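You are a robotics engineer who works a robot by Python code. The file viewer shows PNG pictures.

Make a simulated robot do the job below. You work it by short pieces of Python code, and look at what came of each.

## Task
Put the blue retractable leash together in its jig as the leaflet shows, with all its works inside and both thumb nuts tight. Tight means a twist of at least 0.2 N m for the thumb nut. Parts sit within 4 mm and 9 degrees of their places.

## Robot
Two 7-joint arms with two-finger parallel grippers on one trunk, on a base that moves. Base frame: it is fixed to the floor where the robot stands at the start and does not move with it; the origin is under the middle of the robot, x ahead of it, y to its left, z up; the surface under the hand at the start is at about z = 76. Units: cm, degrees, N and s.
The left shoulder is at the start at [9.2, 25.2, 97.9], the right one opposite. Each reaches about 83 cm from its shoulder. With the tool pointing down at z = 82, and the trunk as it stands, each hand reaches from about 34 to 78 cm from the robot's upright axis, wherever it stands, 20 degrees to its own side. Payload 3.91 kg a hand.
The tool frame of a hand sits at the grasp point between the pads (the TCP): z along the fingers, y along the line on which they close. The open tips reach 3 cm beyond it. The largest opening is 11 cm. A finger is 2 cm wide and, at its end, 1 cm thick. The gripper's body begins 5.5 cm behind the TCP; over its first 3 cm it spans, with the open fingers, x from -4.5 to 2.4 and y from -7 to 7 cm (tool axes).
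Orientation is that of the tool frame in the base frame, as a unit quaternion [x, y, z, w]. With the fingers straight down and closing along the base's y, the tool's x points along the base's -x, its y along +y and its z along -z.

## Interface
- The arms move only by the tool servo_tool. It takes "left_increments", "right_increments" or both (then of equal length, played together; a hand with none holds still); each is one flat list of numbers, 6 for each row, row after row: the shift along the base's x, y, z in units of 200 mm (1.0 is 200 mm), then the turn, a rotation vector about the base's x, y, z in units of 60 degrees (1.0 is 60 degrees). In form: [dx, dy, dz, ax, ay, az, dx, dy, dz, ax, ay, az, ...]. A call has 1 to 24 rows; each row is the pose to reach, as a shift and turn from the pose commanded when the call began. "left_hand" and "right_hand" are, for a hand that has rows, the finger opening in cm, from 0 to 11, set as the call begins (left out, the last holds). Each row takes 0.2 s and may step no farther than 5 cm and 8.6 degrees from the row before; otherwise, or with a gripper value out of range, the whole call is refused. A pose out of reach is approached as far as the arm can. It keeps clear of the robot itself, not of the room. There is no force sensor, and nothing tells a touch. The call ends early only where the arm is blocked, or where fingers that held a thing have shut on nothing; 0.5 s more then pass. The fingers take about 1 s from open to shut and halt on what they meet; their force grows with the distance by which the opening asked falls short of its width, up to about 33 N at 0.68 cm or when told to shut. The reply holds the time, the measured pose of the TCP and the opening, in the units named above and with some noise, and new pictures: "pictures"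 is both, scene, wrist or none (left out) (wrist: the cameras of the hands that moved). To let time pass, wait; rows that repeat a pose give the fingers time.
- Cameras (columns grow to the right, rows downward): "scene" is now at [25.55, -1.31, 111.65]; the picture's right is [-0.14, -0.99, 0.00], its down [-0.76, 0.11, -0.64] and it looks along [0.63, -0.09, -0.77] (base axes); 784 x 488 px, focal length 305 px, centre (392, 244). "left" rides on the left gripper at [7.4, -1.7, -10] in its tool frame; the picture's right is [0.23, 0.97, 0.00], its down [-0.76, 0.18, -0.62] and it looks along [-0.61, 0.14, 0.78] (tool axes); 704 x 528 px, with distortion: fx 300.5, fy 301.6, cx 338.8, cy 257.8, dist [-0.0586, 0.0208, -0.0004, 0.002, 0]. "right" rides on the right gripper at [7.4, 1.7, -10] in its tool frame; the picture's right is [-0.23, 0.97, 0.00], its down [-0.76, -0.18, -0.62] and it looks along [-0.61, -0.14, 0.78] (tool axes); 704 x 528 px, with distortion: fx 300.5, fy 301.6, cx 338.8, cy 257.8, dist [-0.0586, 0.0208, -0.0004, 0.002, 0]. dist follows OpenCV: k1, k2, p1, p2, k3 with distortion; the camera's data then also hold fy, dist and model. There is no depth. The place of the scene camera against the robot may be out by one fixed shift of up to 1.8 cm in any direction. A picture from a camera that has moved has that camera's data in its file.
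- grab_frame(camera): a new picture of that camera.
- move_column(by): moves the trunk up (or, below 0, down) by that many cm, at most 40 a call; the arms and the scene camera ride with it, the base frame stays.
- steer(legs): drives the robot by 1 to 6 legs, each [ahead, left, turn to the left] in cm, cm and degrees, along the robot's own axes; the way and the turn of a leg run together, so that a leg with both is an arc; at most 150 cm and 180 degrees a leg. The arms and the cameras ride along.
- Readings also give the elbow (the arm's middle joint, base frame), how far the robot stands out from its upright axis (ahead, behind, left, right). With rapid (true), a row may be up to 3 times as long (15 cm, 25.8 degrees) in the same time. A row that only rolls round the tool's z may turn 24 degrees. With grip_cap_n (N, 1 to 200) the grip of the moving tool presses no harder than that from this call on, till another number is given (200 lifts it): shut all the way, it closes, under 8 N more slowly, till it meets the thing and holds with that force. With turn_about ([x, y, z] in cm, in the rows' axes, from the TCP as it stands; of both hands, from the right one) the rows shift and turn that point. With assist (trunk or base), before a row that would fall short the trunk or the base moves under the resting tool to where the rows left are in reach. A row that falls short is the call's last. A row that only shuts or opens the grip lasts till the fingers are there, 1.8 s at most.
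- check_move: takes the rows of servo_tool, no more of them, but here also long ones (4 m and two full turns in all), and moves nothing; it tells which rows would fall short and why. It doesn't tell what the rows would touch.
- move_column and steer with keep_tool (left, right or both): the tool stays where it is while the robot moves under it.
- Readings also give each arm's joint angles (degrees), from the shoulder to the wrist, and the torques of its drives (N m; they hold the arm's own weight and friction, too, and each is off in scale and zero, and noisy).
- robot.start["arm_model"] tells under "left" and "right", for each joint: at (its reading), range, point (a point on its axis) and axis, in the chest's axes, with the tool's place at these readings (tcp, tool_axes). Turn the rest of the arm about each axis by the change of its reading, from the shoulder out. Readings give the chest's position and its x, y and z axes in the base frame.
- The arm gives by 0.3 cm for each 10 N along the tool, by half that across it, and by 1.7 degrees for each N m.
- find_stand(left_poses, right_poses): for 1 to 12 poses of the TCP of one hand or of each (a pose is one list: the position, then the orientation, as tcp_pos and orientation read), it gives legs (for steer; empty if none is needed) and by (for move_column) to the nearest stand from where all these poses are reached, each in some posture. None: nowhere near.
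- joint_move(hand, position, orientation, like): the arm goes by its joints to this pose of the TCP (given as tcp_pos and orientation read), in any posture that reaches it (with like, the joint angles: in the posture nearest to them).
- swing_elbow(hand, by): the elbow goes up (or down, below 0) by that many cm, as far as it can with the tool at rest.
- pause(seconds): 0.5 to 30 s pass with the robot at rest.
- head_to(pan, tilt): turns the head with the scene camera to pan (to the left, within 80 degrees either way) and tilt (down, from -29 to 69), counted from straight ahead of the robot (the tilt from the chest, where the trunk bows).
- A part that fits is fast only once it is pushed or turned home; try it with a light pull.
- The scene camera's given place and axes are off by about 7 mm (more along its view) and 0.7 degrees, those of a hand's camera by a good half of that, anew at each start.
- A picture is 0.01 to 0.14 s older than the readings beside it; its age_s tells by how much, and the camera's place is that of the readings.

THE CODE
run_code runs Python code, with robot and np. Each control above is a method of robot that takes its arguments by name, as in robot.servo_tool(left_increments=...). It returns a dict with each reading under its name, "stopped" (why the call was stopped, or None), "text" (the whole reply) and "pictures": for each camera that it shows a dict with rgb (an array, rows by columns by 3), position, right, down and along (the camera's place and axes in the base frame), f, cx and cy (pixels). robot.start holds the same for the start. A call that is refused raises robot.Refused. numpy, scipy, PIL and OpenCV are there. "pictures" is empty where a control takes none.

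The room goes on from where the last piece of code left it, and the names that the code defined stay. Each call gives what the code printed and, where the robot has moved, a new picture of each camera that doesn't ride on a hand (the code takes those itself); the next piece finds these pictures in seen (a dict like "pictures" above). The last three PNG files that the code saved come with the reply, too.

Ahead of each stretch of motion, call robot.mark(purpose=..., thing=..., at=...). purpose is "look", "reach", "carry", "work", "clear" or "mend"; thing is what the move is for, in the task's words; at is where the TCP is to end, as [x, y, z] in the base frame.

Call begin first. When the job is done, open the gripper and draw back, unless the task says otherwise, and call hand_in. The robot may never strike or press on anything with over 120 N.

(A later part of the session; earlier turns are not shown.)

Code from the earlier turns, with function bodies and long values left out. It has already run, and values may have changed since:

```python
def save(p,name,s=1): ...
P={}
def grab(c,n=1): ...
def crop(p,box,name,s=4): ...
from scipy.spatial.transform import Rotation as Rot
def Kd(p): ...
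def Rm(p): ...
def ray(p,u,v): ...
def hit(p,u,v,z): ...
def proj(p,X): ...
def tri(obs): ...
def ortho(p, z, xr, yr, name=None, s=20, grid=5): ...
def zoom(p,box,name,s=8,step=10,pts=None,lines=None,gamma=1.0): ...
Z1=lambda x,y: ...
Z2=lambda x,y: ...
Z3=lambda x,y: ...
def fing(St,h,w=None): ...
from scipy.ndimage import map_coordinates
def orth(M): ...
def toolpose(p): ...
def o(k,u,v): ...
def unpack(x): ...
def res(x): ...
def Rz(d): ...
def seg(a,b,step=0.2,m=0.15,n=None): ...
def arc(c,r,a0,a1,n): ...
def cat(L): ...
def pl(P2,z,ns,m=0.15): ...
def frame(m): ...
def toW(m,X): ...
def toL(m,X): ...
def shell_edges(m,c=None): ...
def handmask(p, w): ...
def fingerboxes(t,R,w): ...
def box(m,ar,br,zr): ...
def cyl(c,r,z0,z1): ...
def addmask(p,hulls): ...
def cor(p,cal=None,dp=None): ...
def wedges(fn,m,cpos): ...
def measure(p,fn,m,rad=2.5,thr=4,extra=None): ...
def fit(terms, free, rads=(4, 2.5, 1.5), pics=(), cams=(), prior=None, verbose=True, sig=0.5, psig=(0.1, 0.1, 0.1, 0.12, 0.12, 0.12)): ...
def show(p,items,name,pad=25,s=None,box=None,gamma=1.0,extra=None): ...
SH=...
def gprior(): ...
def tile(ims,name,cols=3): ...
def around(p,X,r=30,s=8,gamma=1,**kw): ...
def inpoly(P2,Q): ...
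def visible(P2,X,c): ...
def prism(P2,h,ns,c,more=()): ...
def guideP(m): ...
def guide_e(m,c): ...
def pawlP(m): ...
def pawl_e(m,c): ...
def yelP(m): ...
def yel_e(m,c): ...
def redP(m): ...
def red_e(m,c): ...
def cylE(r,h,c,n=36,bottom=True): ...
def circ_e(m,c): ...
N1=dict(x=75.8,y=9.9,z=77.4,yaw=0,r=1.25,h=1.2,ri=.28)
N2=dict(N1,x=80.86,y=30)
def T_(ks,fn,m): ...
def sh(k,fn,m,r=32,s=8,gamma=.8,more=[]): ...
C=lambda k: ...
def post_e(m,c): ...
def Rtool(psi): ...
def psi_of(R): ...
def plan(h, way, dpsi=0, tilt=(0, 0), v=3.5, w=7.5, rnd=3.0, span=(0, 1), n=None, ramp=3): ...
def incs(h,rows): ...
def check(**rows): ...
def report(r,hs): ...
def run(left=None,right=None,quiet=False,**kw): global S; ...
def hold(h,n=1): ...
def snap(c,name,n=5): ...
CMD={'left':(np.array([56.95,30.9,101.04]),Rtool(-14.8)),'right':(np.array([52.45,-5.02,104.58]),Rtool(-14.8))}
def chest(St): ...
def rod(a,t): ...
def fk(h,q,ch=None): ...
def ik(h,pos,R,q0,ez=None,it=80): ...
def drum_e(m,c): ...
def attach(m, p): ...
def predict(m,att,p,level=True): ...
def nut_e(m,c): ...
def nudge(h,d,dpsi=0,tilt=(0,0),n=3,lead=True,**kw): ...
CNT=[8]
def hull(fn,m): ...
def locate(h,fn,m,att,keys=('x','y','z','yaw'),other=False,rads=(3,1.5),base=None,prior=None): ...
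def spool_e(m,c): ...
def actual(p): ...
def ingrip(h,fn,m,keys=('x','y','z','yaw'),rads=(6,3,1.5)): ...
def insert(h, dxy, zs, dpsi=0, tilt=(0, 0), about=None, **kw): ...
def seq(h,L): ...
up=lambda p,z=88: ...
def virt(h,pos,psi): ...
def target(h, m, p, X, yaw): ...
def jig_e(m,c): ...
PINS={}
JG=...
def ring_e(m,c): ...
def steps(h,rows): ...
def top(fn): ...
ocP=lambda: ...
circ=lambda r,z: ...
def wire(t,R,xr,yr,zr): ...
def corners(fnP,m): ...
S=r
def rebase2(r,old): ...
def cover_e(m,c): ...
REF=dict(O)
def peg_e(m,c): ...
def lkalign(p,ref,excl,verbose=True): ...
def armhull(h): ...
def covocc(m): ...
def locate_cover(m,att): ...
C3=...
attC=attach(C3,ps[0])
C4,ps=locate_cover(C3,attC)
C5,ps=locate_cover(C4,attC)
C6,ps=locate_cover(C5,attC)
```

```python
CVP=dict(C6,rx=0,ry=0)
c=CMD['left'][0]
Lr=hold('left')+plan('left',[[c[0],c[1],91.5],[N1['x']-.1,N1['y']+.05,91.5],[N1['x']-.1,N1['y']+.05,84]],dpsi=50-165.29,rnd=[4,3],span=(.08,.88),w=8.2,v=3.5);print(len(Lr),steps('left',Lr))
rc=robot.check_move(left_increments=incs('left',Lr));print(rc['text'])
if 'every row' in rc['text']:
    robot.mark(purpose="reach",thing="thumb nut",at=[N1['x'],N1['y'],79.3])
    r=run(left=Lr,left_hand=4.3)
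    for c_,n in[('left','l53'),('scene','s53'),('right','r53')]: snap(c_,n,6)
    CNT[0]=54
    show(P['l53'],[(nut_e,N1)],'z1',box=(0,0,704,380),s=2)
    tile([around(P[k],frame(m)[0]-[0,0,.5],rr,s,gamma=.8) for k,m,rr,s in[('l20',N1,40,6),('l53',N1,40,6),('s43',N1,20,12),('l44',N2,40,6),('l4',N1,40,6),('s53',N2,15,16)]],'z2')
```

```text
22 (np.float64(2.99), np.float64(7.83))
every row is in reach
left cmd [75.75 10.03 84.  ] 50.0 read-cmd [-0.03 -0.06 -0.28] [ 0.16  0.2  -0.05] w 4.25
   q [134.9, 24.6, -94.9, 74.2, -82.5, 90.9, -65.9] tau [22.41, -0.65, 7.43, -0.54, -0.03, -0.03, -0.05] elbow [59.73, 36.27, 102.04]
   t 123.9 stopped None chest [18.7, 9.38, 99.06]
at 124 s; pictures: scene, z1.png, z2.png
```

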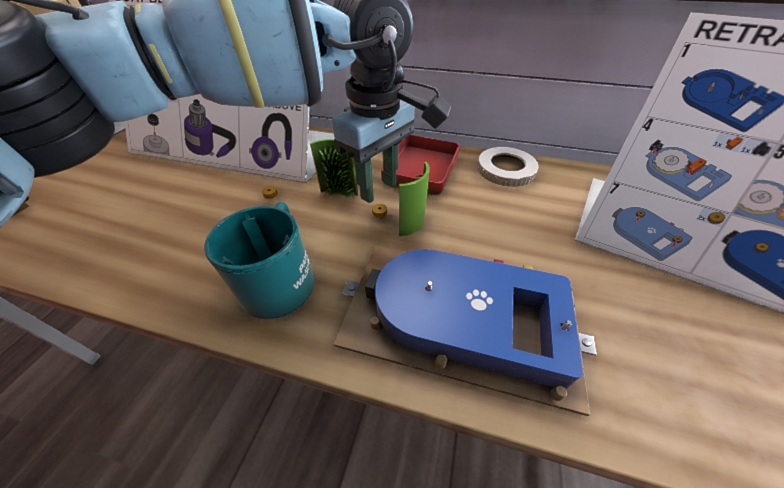

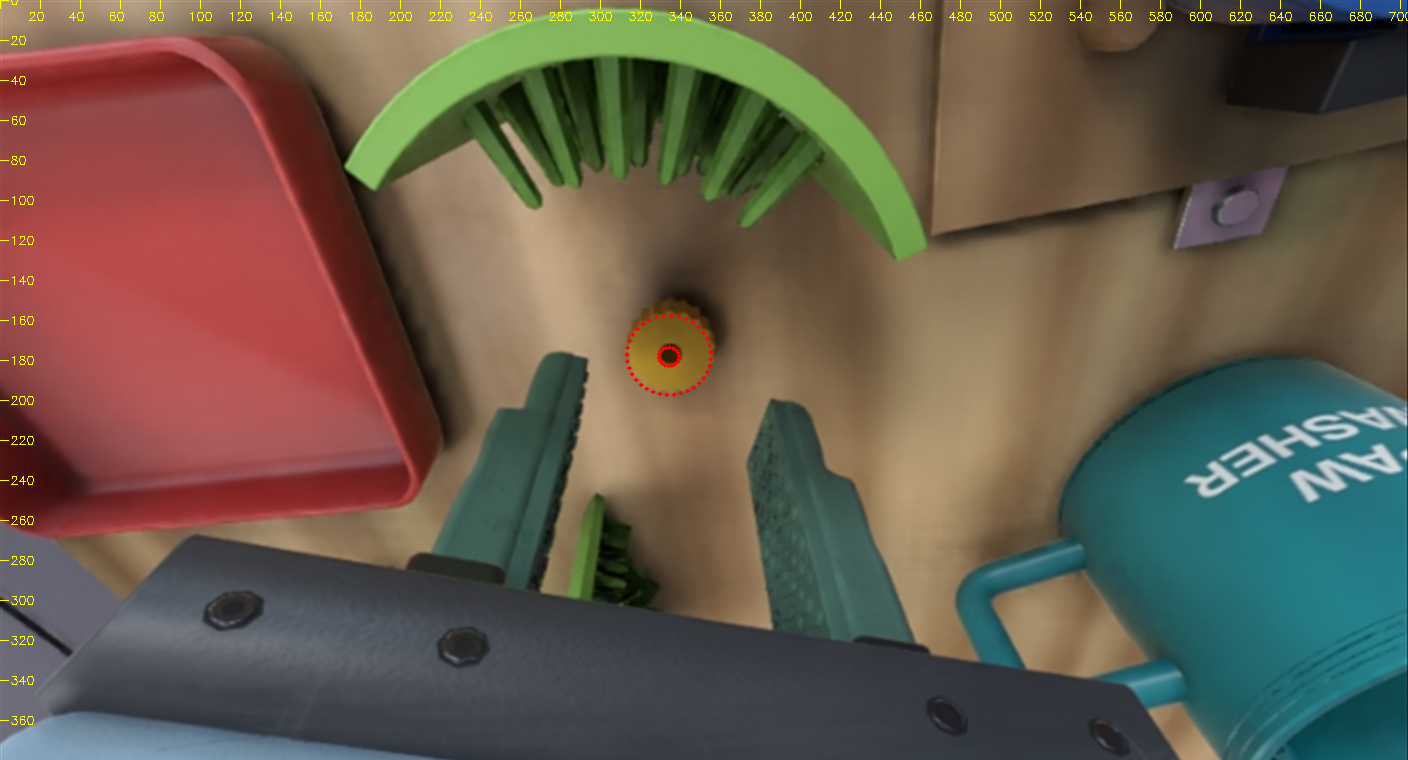

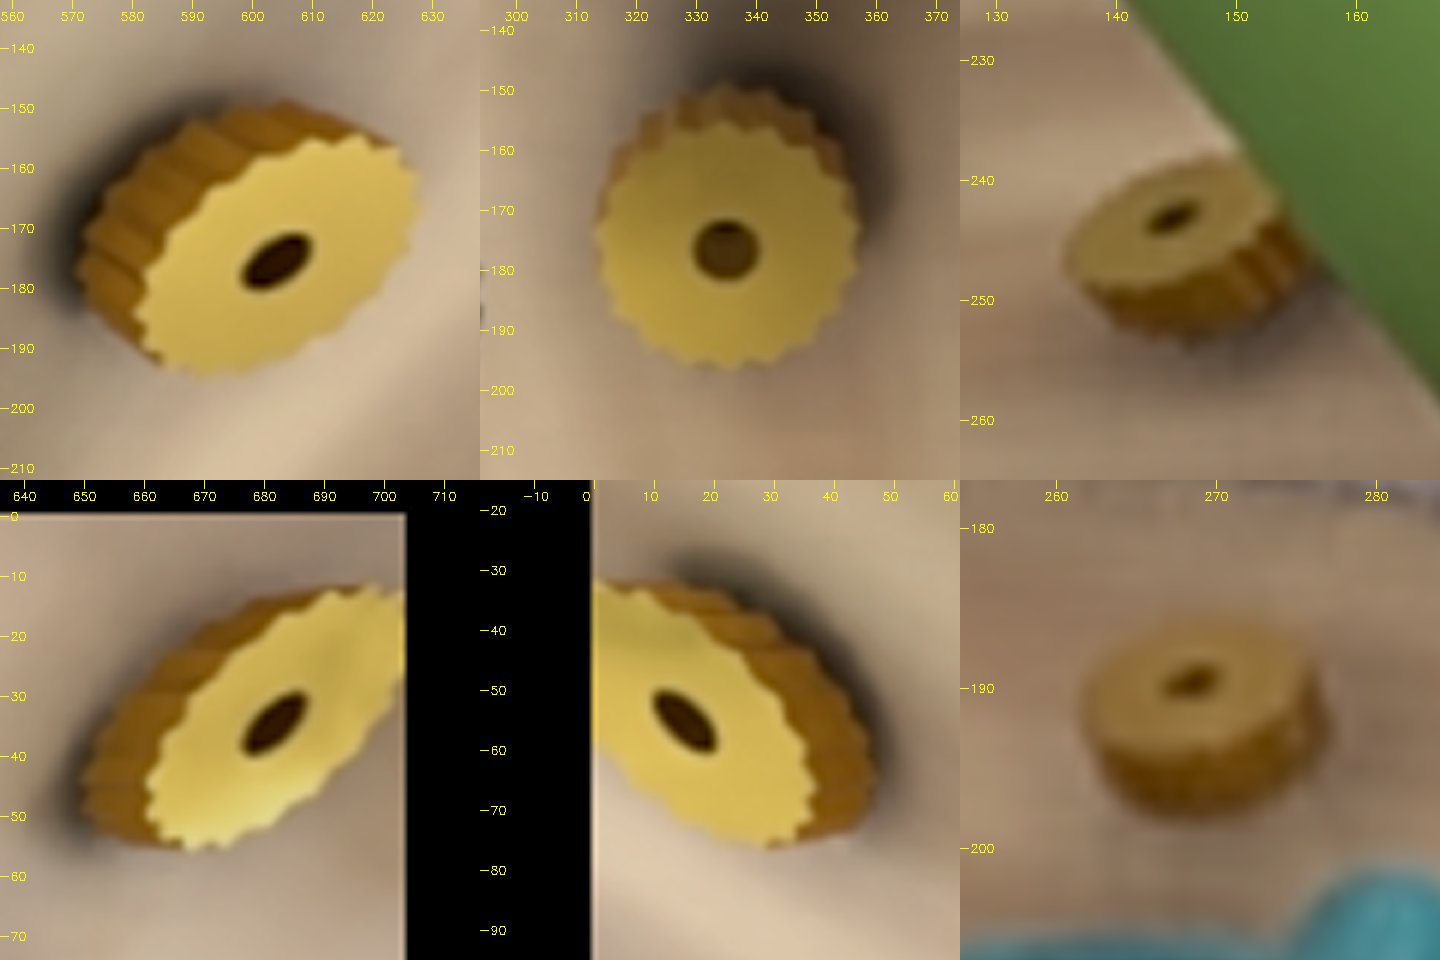

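```python
def nutP(m): return [((m['rt'] if k%2==0 else m['rv'])*np.cos(k*np.pi/20),(m['rt'] if k%2==0 else m['rv'])*np.sin(k*np.pi/20)) for k in range(40)]
def knurl_e(m,c): return cat(pl(nutP(m),0,[1]*40,.1)+[arc([0,0,0],m['ri'],0,345,24)])
def nutc_e(m,c): return cat(cylE(m['r'],m['hk'],c)+[arc([0,0,0],m['ri'],0,345,24)])
def phase(p,m):
    q=cor(p);t=np.radians(np.arange(0,360,1.));uv=proj(q,np.c_[m['x']+1.26*np.cos(t),m['y']+1.26*np.sin(t),0*t+m['z']])
    g=np.stack([map_coordinates(p['rgb'][...,c].astype(float),uv[:,::-1].T,order=1) for c in range(3)],1)
    uv=proj(q,np.c_[m['x']+1.0*np.cos(t),m['y']+1.0*np.sin(t),0*t+m['z']]);g0=np.stack([map_coordinates(p['rgb'][...,c].astype(float),uv[:,::-1].T,order=1) for c in range(3)],1)
    F=np.fft.rfft(-np.linalg.norm(g-g0,axis=1));n=12+np.argmax(abs(F[12:30]));return int(n),round(float(-np.degrees(np.angle(F[n]))/n),1)
p=P['l53'];N1['hk']=1.0
fit([(p,nut_e,N1),(p,jig_e,JG,ocP())],[],rads=(4,2,1.5),pics=[p])
lkalign(P['s53'],REF['scene'],covocc(CVP))
print(phase(p,N1),phase(P['l20'],N1))
fit(T_(['l53','l20','l4','s43','s53','r17'],nutc_e,N1),[(N1,['x','y','z','r','ri','hk'])],rads=(2,1.5))
t,R=actual(p);print('tool-cmd',t-CMD['left'][0],'nut-tool',frame(N1)[0]-t)
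for u,v in[(188,95),(448,130),(268,103),(372,112),(310,28)]: print((R.T@(hit(cor(p),u,v,85.9)-t)).round(1))
CC=dict(CVP);lkalign(P['r53'],REF['right'],covocc(CVP));fit(T_(['s53','r53'],cover_e,CC),[(CC,['x','y','z','yaw','rx','ry'])],rads=(2,1.5));print(toL(SH,toW(CC,[[0,0,0],[15.2,-1,0]])))
tile([sh(k,nutc_e,N1,40,6) for k in['l53','l20','s43']],'z1')
```

```text
n/med: [('l53', 53, 0.23), ('l53', 51, 0.4)]
   dp l53 [ 0.06  0.05 -0.02 -0.   -0.15  0.15]
 lk s53 73 0.07 flow [-0.2  -0.41] [ 0.03  0.07 -0.03 -0.08  0.03  0.14]
(18, 5.0) (18, 4.5)
 n/med: [('l53', 82, 0.22), ('l20', 82, 0.15), ('l4', 69, 0.15), ('s43', 70, 0.29), ('s53', 82, 0.4), ('r17', 80, 0.31)]
   x=75.84(0.00) y=9.99(0.00) z=77.54(0.01) r=1.24(0.00) ri=0.30(0.00) hk=1.00(0.02)
tool-cmd [ 0.01553567 -0.06348266 -0.19176862] nut-tool [ 0.08213068  0.01561594 -6.26551718]
[ 4.9 -4.9 -2.1]
[ 5.6  1.7 -2.1]
[ 5.1 -2.9 -2.1]
[ 5.5 -0.3 -2.1]
[ 6.9 -2.2 -2.1]
 lk r53 22 0.08 flow [-0.18  0.29] [ 0.02  0.05  0.18  0.04 -0.15  0.04]
 n/med: [('s53', 215, 0.12), ('r53', 213, 0.14)]
   x=57.67(0.01) y=3.34(0.01) z=80.34(0.01) yaw=-104.98(0.05) rx=0.12(0.05) ry=0.08(0.08)
[[-0.05154758 -0.07009603  1.52654649]
 [15.150561   -1.03724047  1.50360606]]
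at 124 s; pictures: z1.png
```

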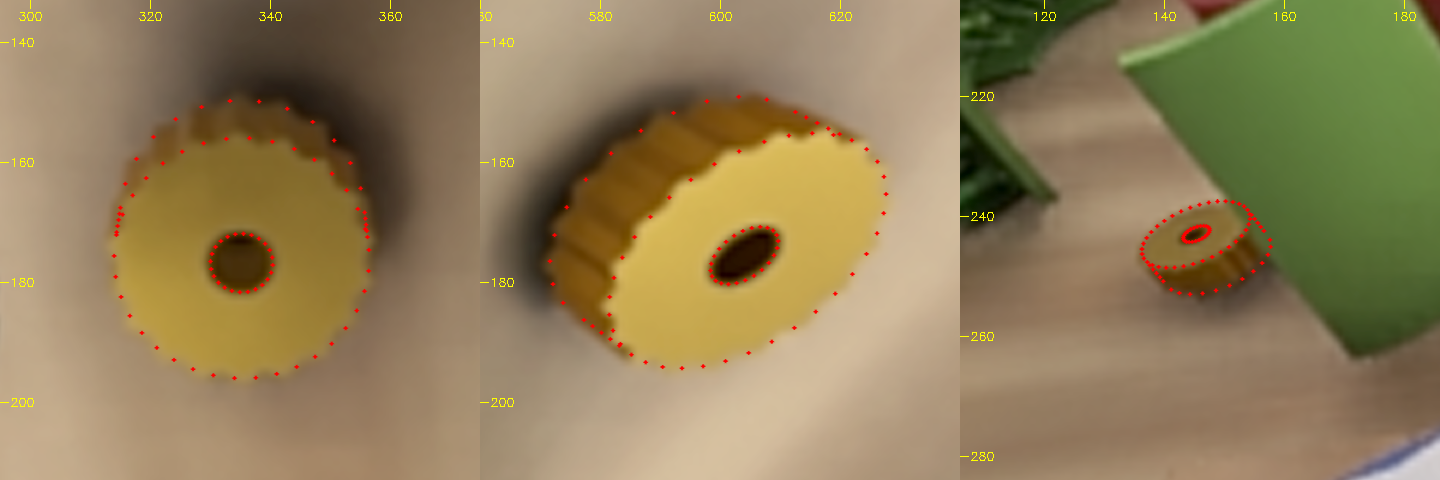

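```python
r=nudge('left',[.08,.02,-4.56],n=5)
def inhand_nut(N):
    n=CNT[0];CNT[0]+=1;p=snap('left','l%d'%n);M=dict(N)
    fit([(p,nutc_e,M)],[(M,['x','y'])],rads=(6,3),verbose=False);fit([(p,nutc_e,M)],[(M,'xyz')],rads=(3,2.5),sig=1.2)
    t,R=actual(p);print('in tool',(R.T@(frame(M)[0]-t)).round(3),'phase',phase(p,M));return M,attach(M,p),p,R.T@(frame(M)[0]-t)
K0,attN,p,e=inhand_nut(N1)
if abs(e[0])<.15 and abs(e[1])<.25 and not r['stopped']:
    r=run(left=hold('left'),left_hand=0,grip_cap_n=25)
    K1,attN,p,e=inhand_nut(K0)
show(p,[(nutc_e,K1)],'z1',box=(140,100,540,340),s=3);
```

```text
left cmd [75.83 10.05 79.44] 50.0 read-cmd [ 0.04 -0.05 -0.28] [ 0.16  0.2  -0.05] w 4.25
   q [130.9, 24.8, -96.2, 74.7, -85.1, 87.0, -65.7] tau [22.15, -0.28, 7.26, 0.14, -0.1, -0.06, -0.01] elbow [60.01, 36.19, 99.94]
   t 125.3 stopped None chest [18.69, 9.38, 99.06]
 n/med: [('l54', 82, 0.34)]
   x=75.80(0.03) y=9.91(0.05) z=77.66(0.09)
in tool [0.024 0.026 1.656] phase (18, 4.7)
left cmd [75.83 10.05 79.44] 50.0 read-cmd [-0.03 -0.14 -0.1 ] [ 0.06  0.15 -0.3 ] w 2.51
   q [130.9, 24.8, -96.1, 74.7, -85.1, 87.1, -66.0] tau [22.69, -0.69, 7.55, -0.13, -0.03, 0.02, -0.05] elbow [60.01, 36.19, 99.94]
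   t 126.6 stopped None chest [18.69, 9.38, 99.06]
 n/med: [('l55', 52, 0.32)]
   x=75.73(0.04) y=9.92(0.07) z=77.66(0.14)
in tool [ 0.022 -0.017  1.657] phase (18, 4.6)
at 127 s; pictures: scene, z1.png
```

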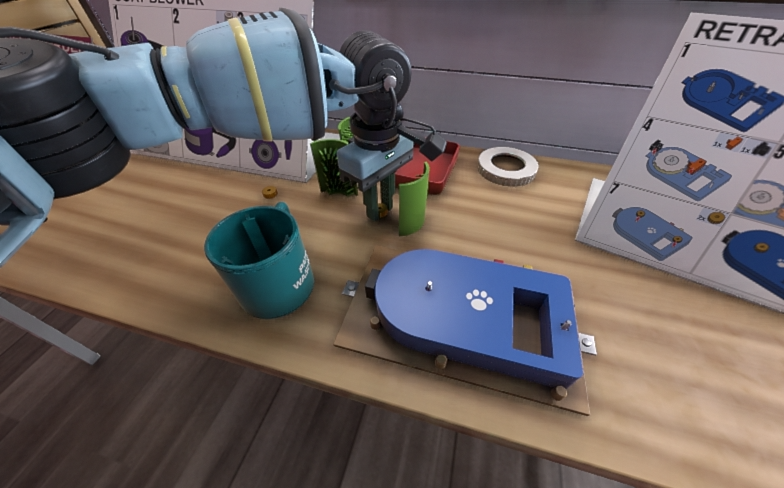

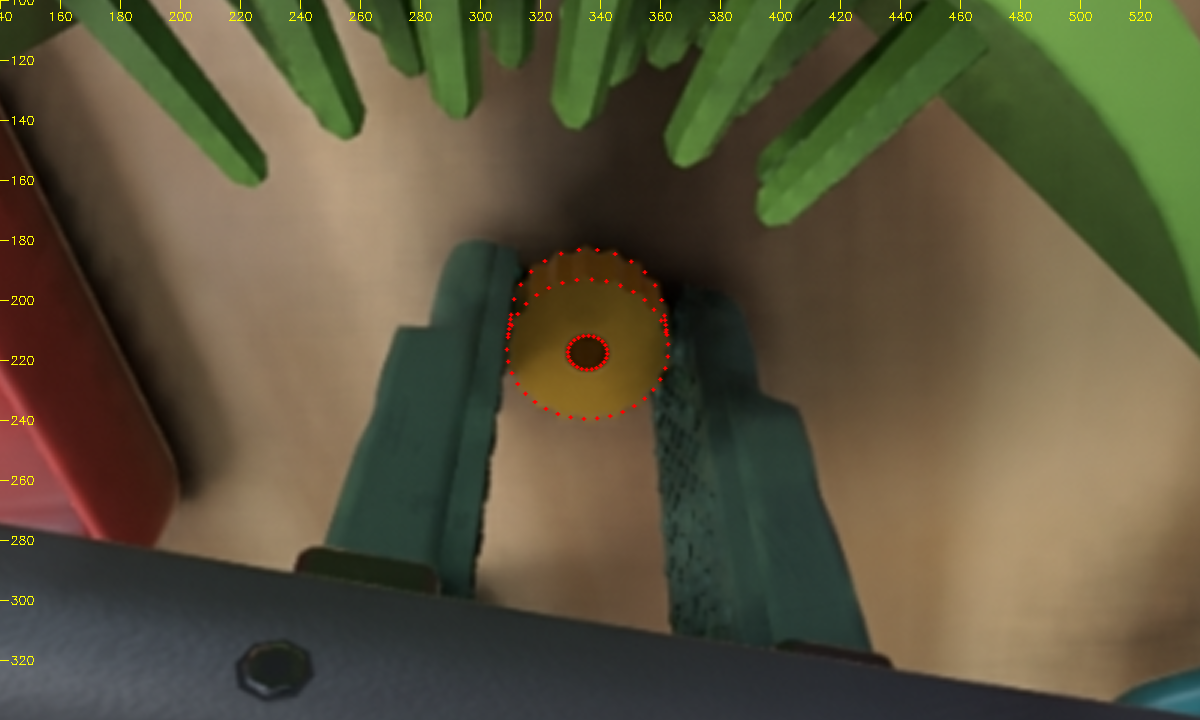

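```python
ST1=frame(PINS['s1'])[0];ST2=frame(PINS['s2'])[0]
gt=np.array([ST1[0]-.09,ST1[1]+.07,84.9]);c=CMD['left'][0]
Lr=plan('left',[[c[0],c[1],92],[gt[0],gt[1],92],gt],dpsi=188,rnd=[3,4],span=(.09,.96),w=8.45,v=3.2,ramp=2);print(len(Lr),steps('left',Lr))
print([(p.round(1).tolist(),round(psi_of(R))) for p,R in Lr[:12]])
seq('left',[([c[0],c[1],92],90),([gt[0],gt[1],92],215),(gt,238)])
def locate_nut(m,att,st,refit=True):
    n=CNT[0];CNT[0]+=1;ps=[snap('left','l%d'%n),snap('scene','s%d'%n),snap('right','r%d'%n)]
    for rr in[(7,4),(2.5,1.5)]:
        M=predict(m,att,ps[0]);oc=[cyl([M['x'],M['y']],1.35,80.3,M['z'])]+[cyl(s_,1.35 if done else .3,80.3,81.7) for s_,done in zip((ST1,ST2),NUTS)]
        fit([(ps[0],cover_e,CC,oc),(ps[0],jig_e,JG,oc+ocP()+covocc(dict(CC,h=3.5)))],[],rads=rr,pics=[ps[0]],verbose=rr[0]<3)
    for p in ps[1:]:
        addmask(p,armhull('left'));p['dp']=P[p['cam'][0]+'53']['dp'].copy();fit([(p,cover_e,CC,oc)],[],rads=(2,1.5),pics=[p],verbose=2)
    M=predict(m,att,ps[0]);print('predicted - stud',(frame(M)[0]-st).round(3))
    if refit: fit([(p,nutc_e,M) for p in ps],[(M,'xyz')],rads=(3,2.5),sig=1.0)
    t,R=actual(ps[0])
    print('nut top - stud top',(frame(M)[0]-st).round(3),'above cover %.2f'%(M['z']-CC['z']),'tool seen - cmd',(t-CMD['left'][0]).round(2),'in tool',(R.T@(frame(M)[0]-t)).round(2),'phase-psi',round((phase(ps[0],M)[1]-psi_of(Rot.from_matrix(R)))%20,1))
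    tile([sh(p['name'],nutc_e,M,rr,s,more=[(cover_e,CC)]) for p,rr,s in zip(ps,(64,32,32),(4,8,8))],'z1')
    return M,ps
NUTS=[False,False]
```

```text
26 (np.float64(2.32), np.float64(8.38))
[([75.8, 10.1, 80.5], 50), ([75.8, 10.1, 82.6], 50), ([75.8, 10.1, 84.9], 58), ([75.8, 10.1, 86.8], 66), ([75.8, 10.1, 88.3], 75), ([75.8, 10.0, 89.8], 83), ([75.3, 9.9, 91.0], 91), ([74.4, 9.5, 91.8], 100), ([73.2, 9.1, 92.0], 108), ([72.1, 8.7, 92.0], 116), ([71.1, 8.3, 92.0], 125), ([70.0, 7.9, 92.0], 133)]
left every row is in reach
at 127 s; pictures: scene
```

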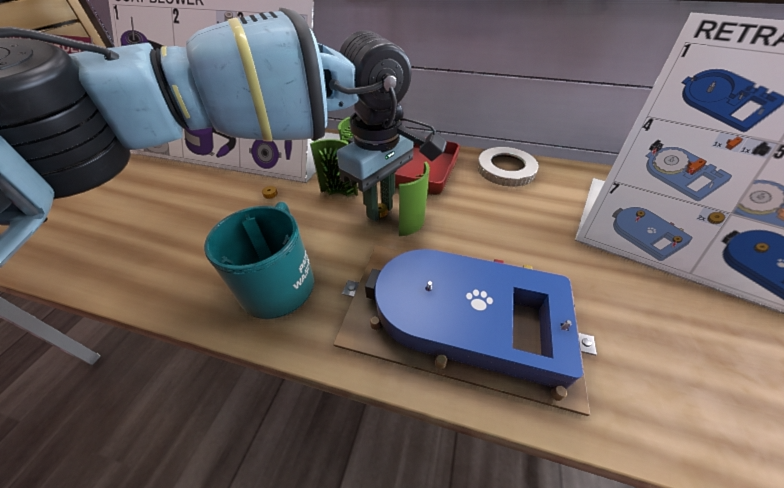

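```python
robot.mark(purpose="carry",thing="thumb nut",at=[ST1[0],ST1[1],84.3])
r=run(left=Lr[:2],quiet=True)
if not r['stopped']:
    r=run(left=Lr[2:])
    K2,ps=locate_nut(K1,attN,ST1)
```

```text
left cmd [57.63  3.36 84.9 ] -122.0 read-cmd [-0.06 -0.19 -0.04] [ 0.06 -0.1  -0.2 ] w 2.51
   q [151.6, 18.4, -108.4, 105.4, -69.5, 75.0, 153.0] tau [17.7, 0.55, 7.2, -2.45, -0.07, 0.03, -0.09] elbow [57.57, 33.34, 110.73]
   t 132.8 stopped None chest [18.7, 9.47, 99.19]
 n/med: [('l56', 64, 0.13), ('l56', 0, None)]
   dp l56 [ 0.07  0.03  0.03  0.02 -0.05  0.09]
 n/med: [('s56', 155, 0.14)]
 n/med: [('r56', 168, 0.14)]
predicted - stud [-0.026  0.019  1.725]
 n/med: [('l56', 55, 0.19), ('s56', 0, None), ('r56', 42, 0.19)]
   x=57.69(0.01) y=3.28(0.01) z=83.10(0.02)
nut top - stud top [-0.031 -0.009  1.675] above cover 2.76 tool seen - cmd [ 0.06 -0.08 -0.1 ] in tool [-0.01 -0.01  1.71] phase-psi 14.7
at 133 s; pictures: scene, z1.png
```

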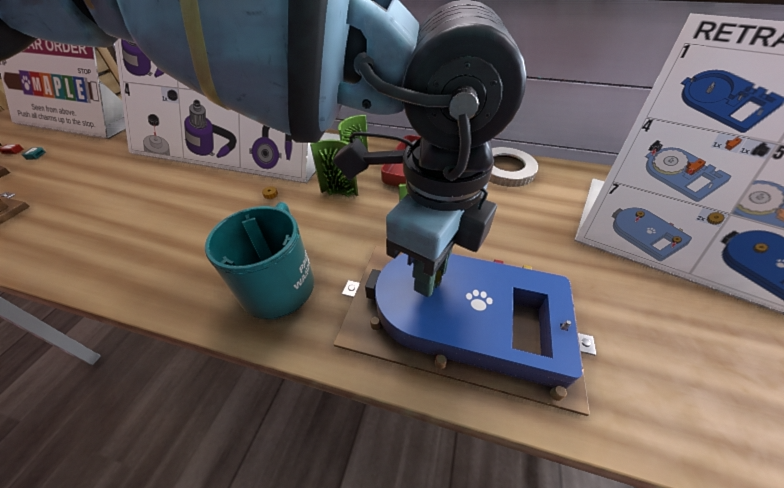

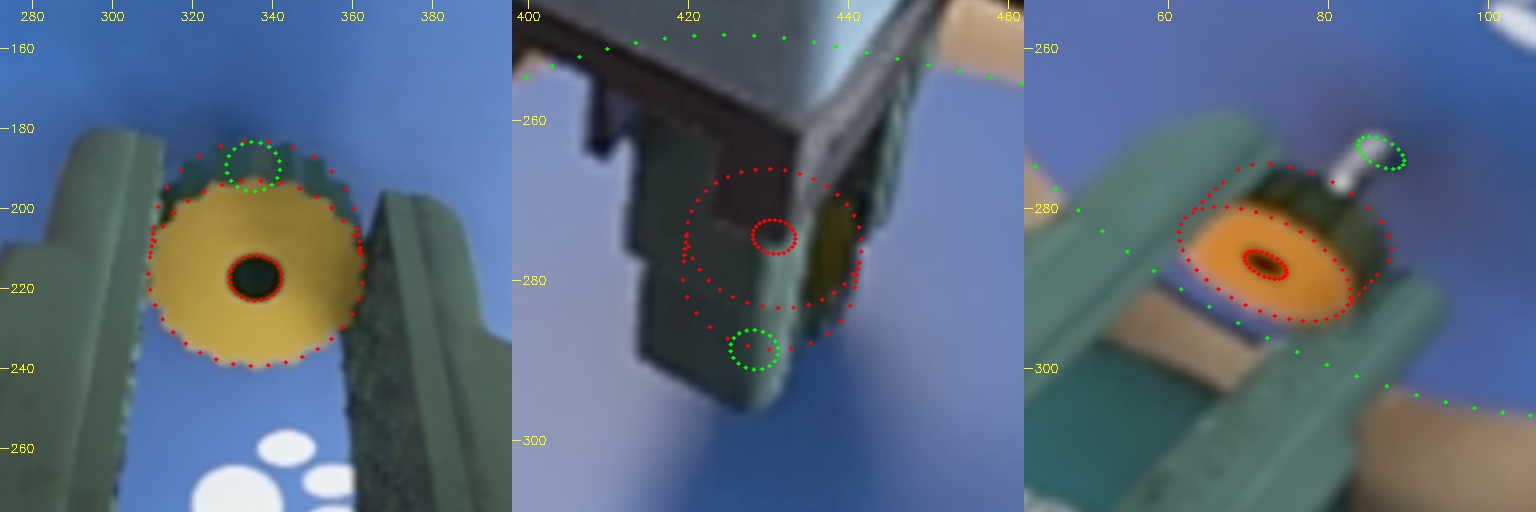

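```python
attN=attach(K2,ps[0])
insert('left',[.03,.01],[.2,.45,.62,.7])
K3,ps=locate_nut(K2,attN,ST1)
```

```text
left cmd [57.66  3.37 84.2 ] -122.0 read-cmd [-0.02 -0.11 -0.12] [ 0.06 -0.1  -0.2 ] w 2.51
   q [151.0, 18.4, -108.8, 105.6, -70.2, 74.4, 153.2] tau [17.85, 0.34, 7.05, -1.96, -0.12, -0.01, -0.03] elbow [57.44, 32.96, 110.16]
   t 133.8 stopped None chest [18.7, 9.47, 99.19]
 n/med: [('l57', 65, 0.14), ('l57', 0, None)]
   dp l57 [ 0.02  0.05 -0.01  0.07 -0.02  0.04]
 n/med: [('s57', 154, 0.13)]
 n/med: [('r57', 167, 0.16)]
predicted - stud [0.003 0.048 1.021]
 n/med: [('l57', 55, 0.2), ('s57', 0, None), ('r57', 41, 0.17)]
   x=57.73(0.01) y=3.33(0.01) z=82.44(0.02)
nut top - stud top [0.004 0.048 1.02 ] above cover 2.10 tool seen - cmd [ 0.07 -0.04 -0.05] in tool [-0.   -0.01  1.71] phase-psi 14.7
at 134 s; pictures: scene, z1.png
```

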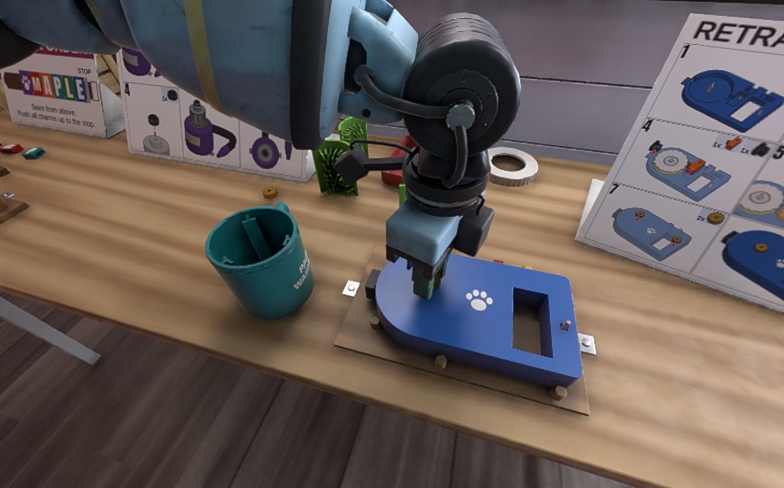

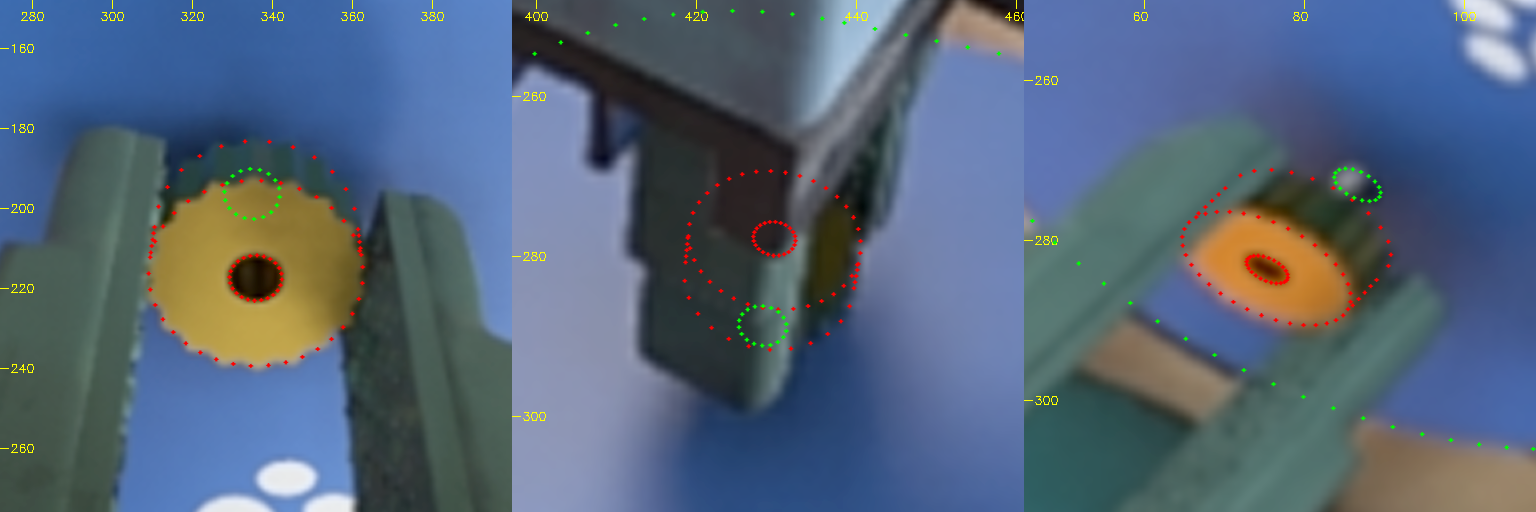

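```python
insert('left',[0,-.03],[.2,.4,.5])
K4,ps=locate_nut(K3,attN,ST1)
```

```text
left cmd [57.66  3.34 83.7 ] -122.0 read-cmd [-0.01 -0.14  0.08] [ 0.06 -0.1  -0.2 ] w 2.51
   q [150.7, 18.3, -109.1, 105.7, -70.6, 74.0, 153.4] tau [16.31, 0.2, 6.28, -1.86, -0.01, -0.03, -0.1] elbow [57.8, 33.18, 110.15]
   t 134.5 stopped None chest [18.7, 9.48, 99.19]
 n/med: [('l58', 65, 0.18), ('l58', 0, None)]
   dp l58 [-0.03 -0.13 -0.04  0.01 -0.02  0.11]
 n/med: [('s58', 152, 0.11)]
 n/med: [('r58', 166, 0.15)]
predicted - stud [-0.008  0.01   0.648]
 n/med: [('l58', 55, 0.22), ('s58', 0, None), ('r58', 37, 0.14)]
   x=57.71(0.01) y=3.29(0.01) z=82.07(0.02)
nut top - stud top [-0.015  0.008  0.643] above cover 1.73 tool seen - cmd [ 0.05 -0.04  0.08] in tool [-0.01 -0.01  1.71] phase-psi 14.4
at 135 s; pictures: scene, z1.png
```

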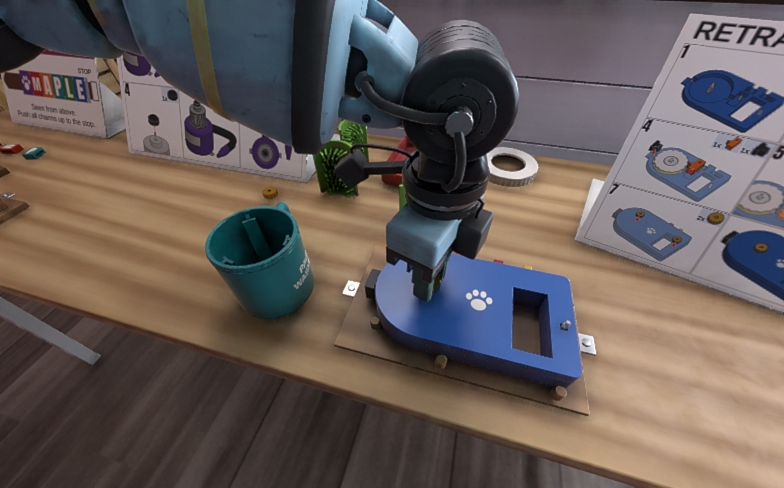

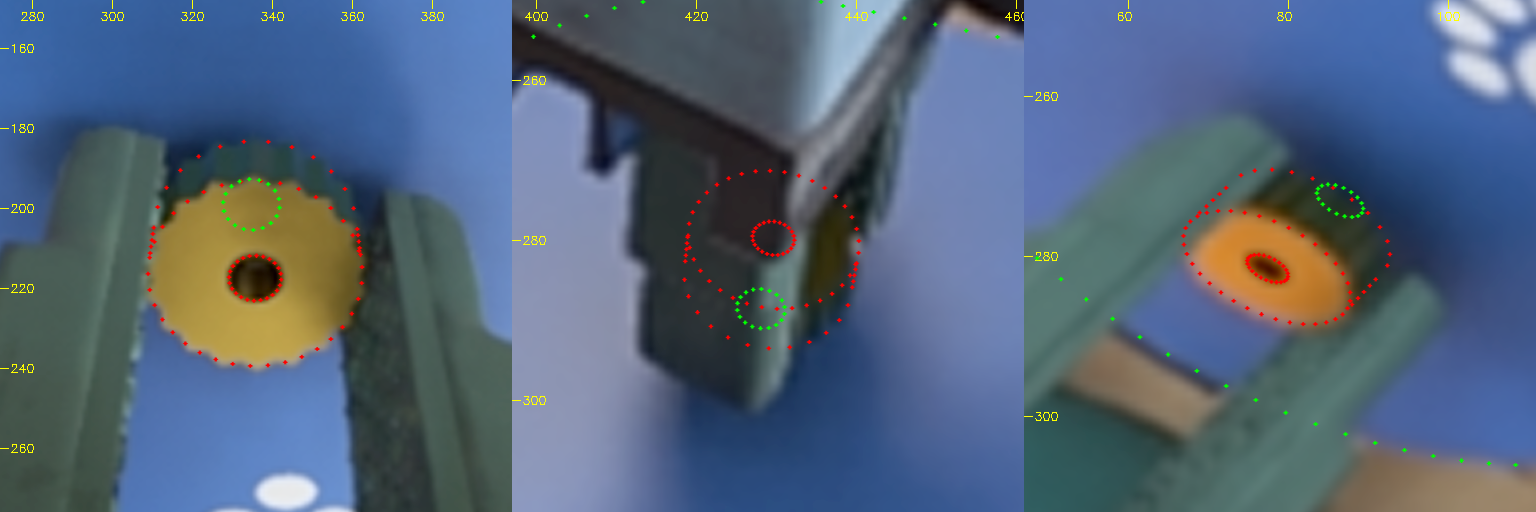

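```python
def roll(h,deg,dz=0,step=22,**kw):
    p0,R0=CMD[h];n=max(1,int(np.ceil(abs(deg)/step)))
    if n>=4: n+=1;sp=np.r_[.5,np.ones(n-2),.5]
    else: sp=np.ones(n)
    f=np.cumsum(sp)/sp.sum();pre=kw.pop('pre',0);f=np.r_[np.zeros(pre),f]
    inc=[float(x) for g in f for x in(0,0,dz*g/20,0,0,deg*g/60)]
    global S
    r=robot.servo_tool(**{h+'_increments':inc},**kw);S=r
    CMD[h]=(p0+[0,0,dz],Rot.from_euler('z',deg,degrees=True)*R0);report(r,[h]);return r
robot.mark(purpose="work",thing="thumb nut",at=[ST1[0],ST1[1],83.3])
try: r=roll('left',-154,-.07)
except robot.Refused as e:
    print('refused',e);r=roll('left',-154,0)
K5,ps=locate_nut(K4,attN,ST1)
```

```text
left cmd [57.66  3.34 83.63] 84.0 read-cmd [-0.   -0.16  0.1 ] [-0.16  0.01 -0.48] w 2.51
   q [141.0, 20.6, -97.6, 105.7, -78.0, 84.0, 1.8] tau [16.23, -0.75, 6.76, -0.81, -0.02, -0.05, -0.06] elbow [59.24, 33.7, 105.43]
   t 136.5 stopped None chest [18.7, 9.39, 99.06]
 n/med: [('l59', 62, 0.19), ('l59', 12, 1.54)]
   dp l59 [-0.04 -0.08 -0.05  0.14  0.05  0.45]
 n/med: [('s59', 151, 0.14)]
 n/med: [('r59', 168, 0.15)]
predicted - stud [-0.01  -0.01   0.589]
 n/med: [('l59', 55, 0.31), ('s59', 0, None), ('r59', 45, 0.2)]
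   x=57.72(0.01) y=3.26(0.03) z=82.03(0.04)
nut top - stud top [-0.003 -0.024  0.609] above cover 1.69 tool seen - cmd [ 0.04 -0.06  0.09] in tool [ 0.01 -0.02  1.69] phase-psi 14.4
at 136 s; pictures: scene, z1.png
```

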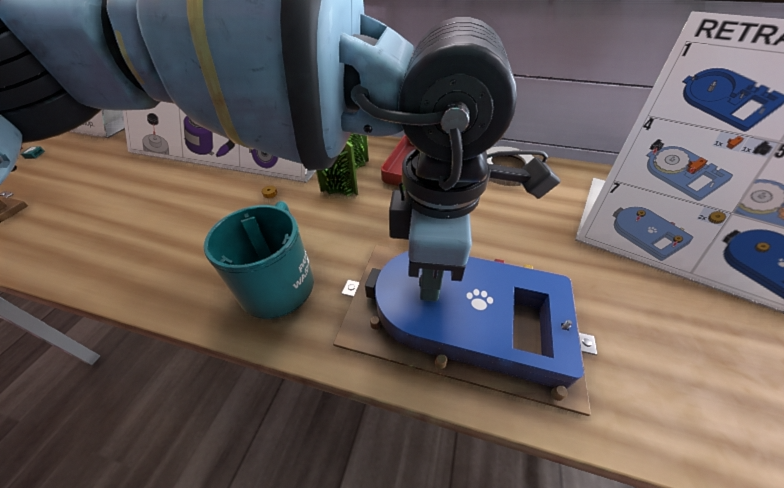

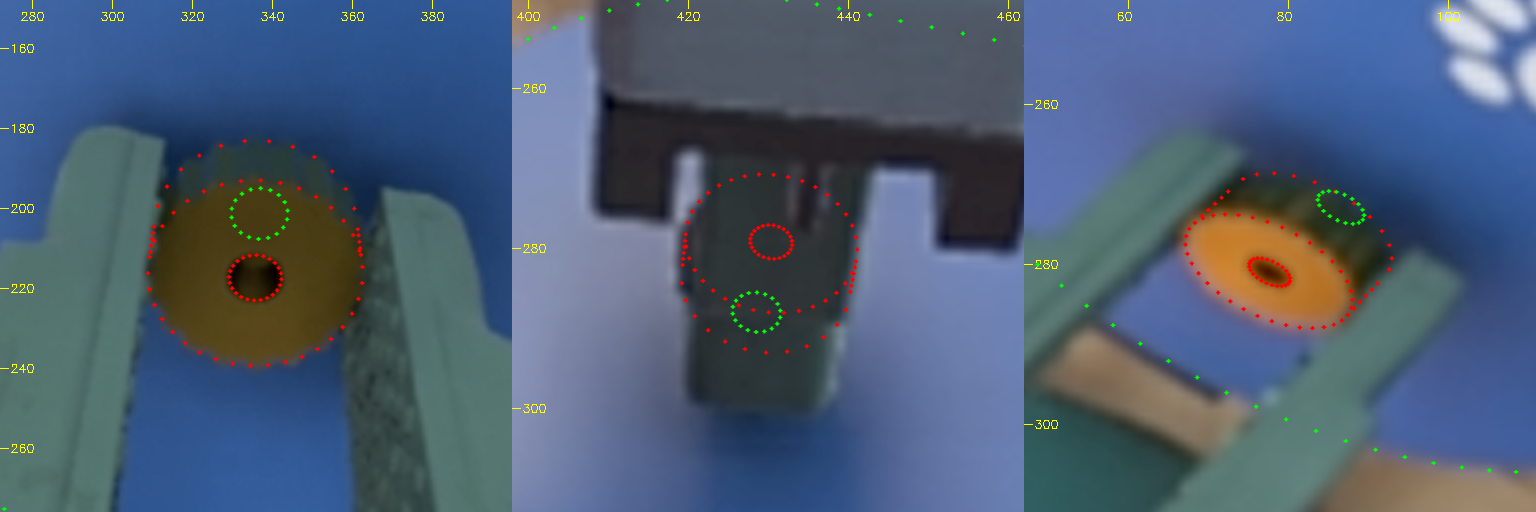

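```python
r=roll('left',-160,-.04,step=23)
K6,ps=locate_nut(K5,attN,ST1)
```

```text
left cmd [57.66  3.34 83.59] -76.0 read-cmd [ 0.12 -0.17 -0.02] [ 0.    0.   -0.35] w 2.51
   q [133.0, 20.9, -89.4, 105.5, -83.6, 91.2, -156.9] tau [15.8, -1.28, 6.32, -0.17, -0.04, -0.03, -0.07] elbow [59.63, 34.02, 101.57]
   t 138.4 stopped None chest [18.63, 9.5, 99.34]
 n/med: [('l60', 60, 0.53), ('l60', 32, 0.22)]
   dp l60 [ 0.13  0.05 -0.03 -0.04 -0.04 -0.07]
 n/med: [('s60', 144, 0.12)]
 n/med: [('r60', 166, 0.17)]
predicted - stud [ 0.059 -0.007  0.502]
 n/med: [('l60', 55, 0.16), ('s60', 7, 0.29), ('r60', 38, 0.14)]
   x=57.76(0.01) y=3.30(0.01) z=81.98(0.02)
nut top - stud top [0.037 0.017 0.554] above cover 1.64 tool seen - cmd [ 0.12 -0.05  0.04] in tool [ 0.02 -0.02  1.66] phase-psi 14.4
at 138 s; pictures: scene, z1.png
```

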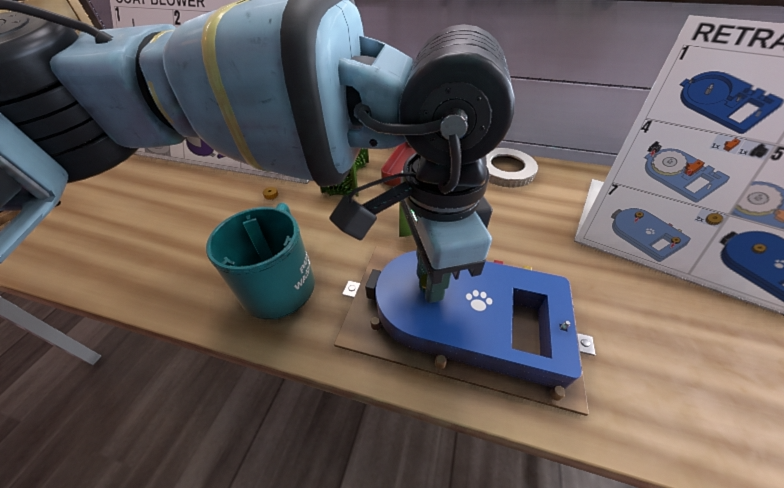

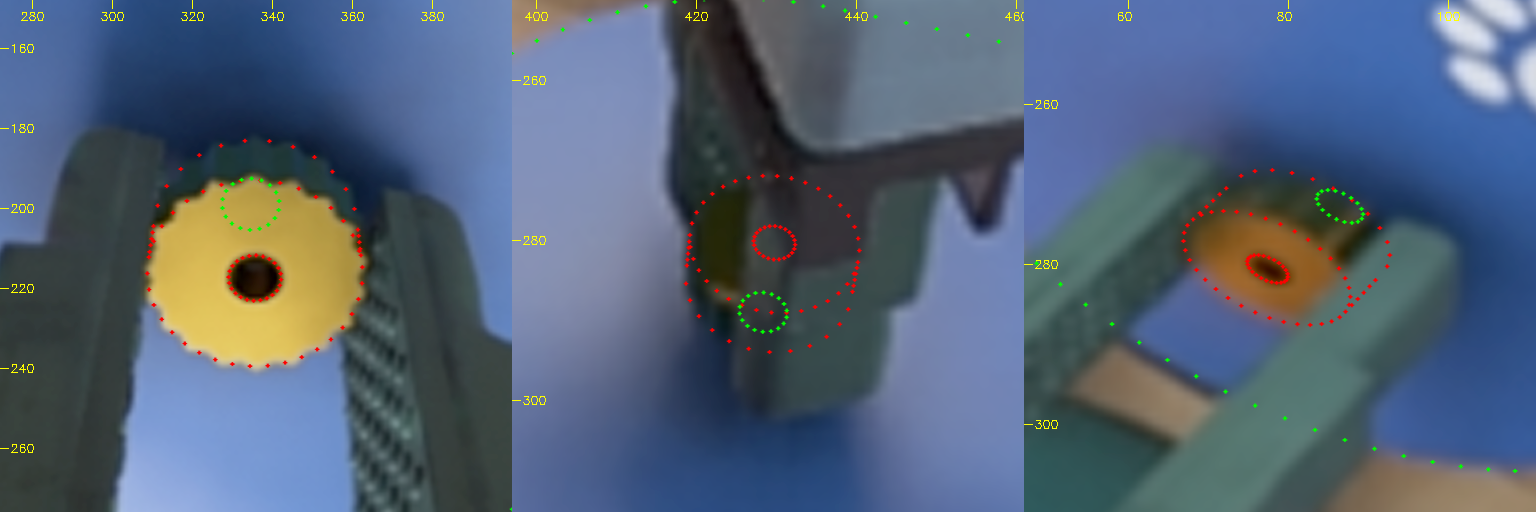

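```python
r=roll('left',314,.1,step=23,pre=1,left_hand=3.5)
K7,ps=locate_nut(K6,attN,ST1)
t,R=actual(ps[0]);e=R.T@(frame(K7)[0]-t)
if np.hypot(*e[:2])<.13 and not r['stopped']:
    r=roll('left',-314,-.12,step=23,pre=1,left_hand=0)
    K8,ps=locate_nut(K7,attach(K7,ps[0]),ST1)
```

```text
left cmd [57.66  3.34 83.69] -122.0 read-cmd [ 0.04 -0.22 -0.02] [-0.1  -0.06 -0.1 ] w 3.49
   q [150.5, 18.4, -109.1, 105.9, -71.0, 73.7, 153.7] tau [18.08, 0.97, 7.38, -1.75, -0.06, 0.11, -0.08] elbow [57.68, 33.44, 110.02]
   t 142.2 stopped None chest [18.64, 9.27, 99.2]
 n/med: [('l61', 57, 0.17), ('l61', 0, None)]
   dp l61 [-0.1   0.07  0.13 -0.    0.02  0.07]
 n/med: [('s61', 152, 0.13)]
 n/med: [('r61', 168, 0.15)]
predicted - stud [-0.074  0.013  0.477]
 n/med: [('l61', 78, 0.45), ('s61', 0, None), ('r61', 56, 0.17)]
   x=57.72(0.01) y=3.29(0.01) z=81.99(0.02)
nut top - stud top [-0.007 -0.001  0.563] above cover 1.65 tool seen - cmd [-0.01 -0.03 -0.08] in tool [0.02 0.06 1.62] phase-psi 0.1
left cmd [57.66  3.34 83.57] -76.0 read-cmd [ 0.03 -0.17 -0.08] [-0.16 -0.02 -0.19] w 2.45
   q [134.0, 21.0, -89.6, 105.8, -83.0, 90.9, -156.6] tau [18.05, -0.71, 7.67, -0.46, 0.02, -0.04, -0.08] elbow [59.89, 33.99, 101.4]
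   t 146.3 stopped None chest [18.74, 9.33, 98.92]
 n/med: [('l62', 60, 0.42), ('l62', 32, 0.29)]
   dp l62 [ 0.11 -0.02  0.   -0.05 -0.04  0.01]
 n/med: [('s62', 145, 0.13)]
 n/med: [('r62', 166, 0.17)]
predicted - stud [0.099 0.078 0.435]
 n/med: [('l62', 52, 0.27), ('s62', 8, 0.24), ('r62', 33, 0.11)]
   x=57.76(0.01) y=3.32(0.01) z=81.87(0.02)
nut top - stud top [0.034 0.03  0.446] above cover 1.53 tool seen - cmd [ 0.11 -0.   -0.09] in tool [-0.01 -0.02  1.61] phase-psi 1.2
at 146 s; pictures: scene, z1.png
```

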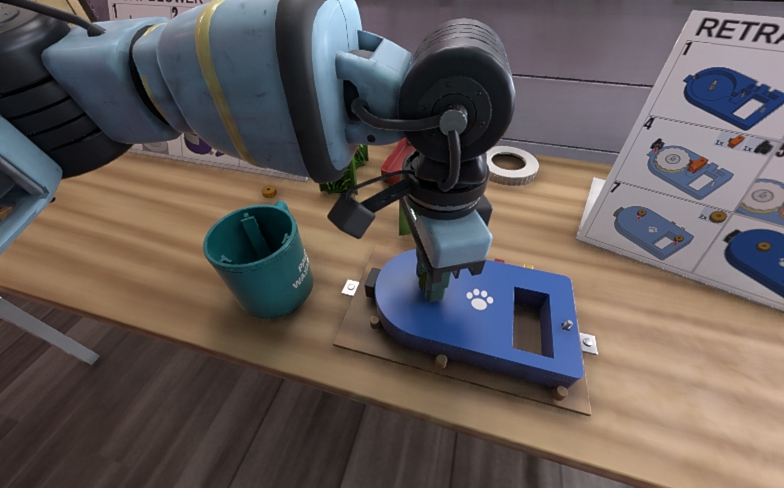

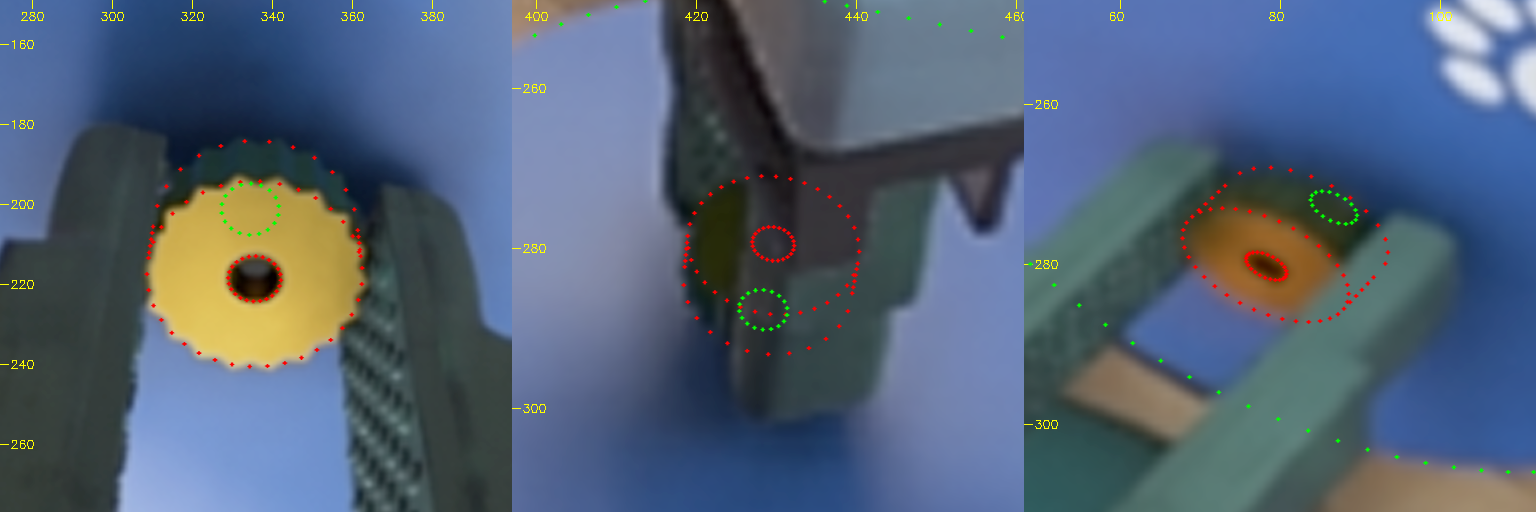

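```python
attN=attach(K8,ps[0])
r=roll('left',314,0,step=23,pre=1,left_hand=3.5)
if not r['stopped']:
    r=roll('left',-314,-.11,step=23,pre=1,left_hand=0)
    K9,ps=locate_nut(K8,attN,ST1)
```

```text
left cmd [57.66  3.34 83.57] -122.0 read-cmd [-0.01 -0.19 -0.12] [-0.14 -0.21  0.  ] w 3.43
   q [150.2, 18.4, -108.9, 105.9, -71.2, 73.9, 153.9] tau [17.95, 0.23, 7.33, -1.67, -0.06, 0.08, -0.1] elbow [58.05, 33.26, 109.85]
   t 150.1 stopped None chest [18.66, 9.43, 99.07]
left cmd [57.66  3.34 83.46] -76.0 read-cmd [-0.02  0.03 -0.11] [ 0.02 -0.16 -0.19] w 2.51
   q [133.4, 20.9, -90.1, 105.7, -83.6, 90.6, -156.7] tau [18.31, -0.62, 8.02, -0.59, -0.11, 0.15, -0.09] elbow [59.77, 34.01, 102.0]
   t 154.2 stopped None chest [18.55, 9.4, 99.22]
 n/med: [('l63', 55, 0.53), ('l63', 32, 0.29)]
   dp l63 [ 0.09 -0.01 -0.05  0.   -0.03 -0.06]
 n/med: [('s63', 142, 0.14)]
 n/med: [('r63', 166, 0.15)]
predicted - stud [ 0.024 -0.018  0.347]
 n/med: [('l63', 54, 0.3), ('s63', 8, 0.19), ('r63', 34, 0.13)]
   x=57.74(0.01) y=3.31(0.01) z=81.79(0.02)
nut top - stud top [0.014 0.023 0.371] above cover 1.45 tool seen - cmd [ 0.09 -0.05 -0.08] in tool [ 0.03 -0.02  1.59] phase-psi 7.1
at 154 s; pictures: scene, z1.png
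```

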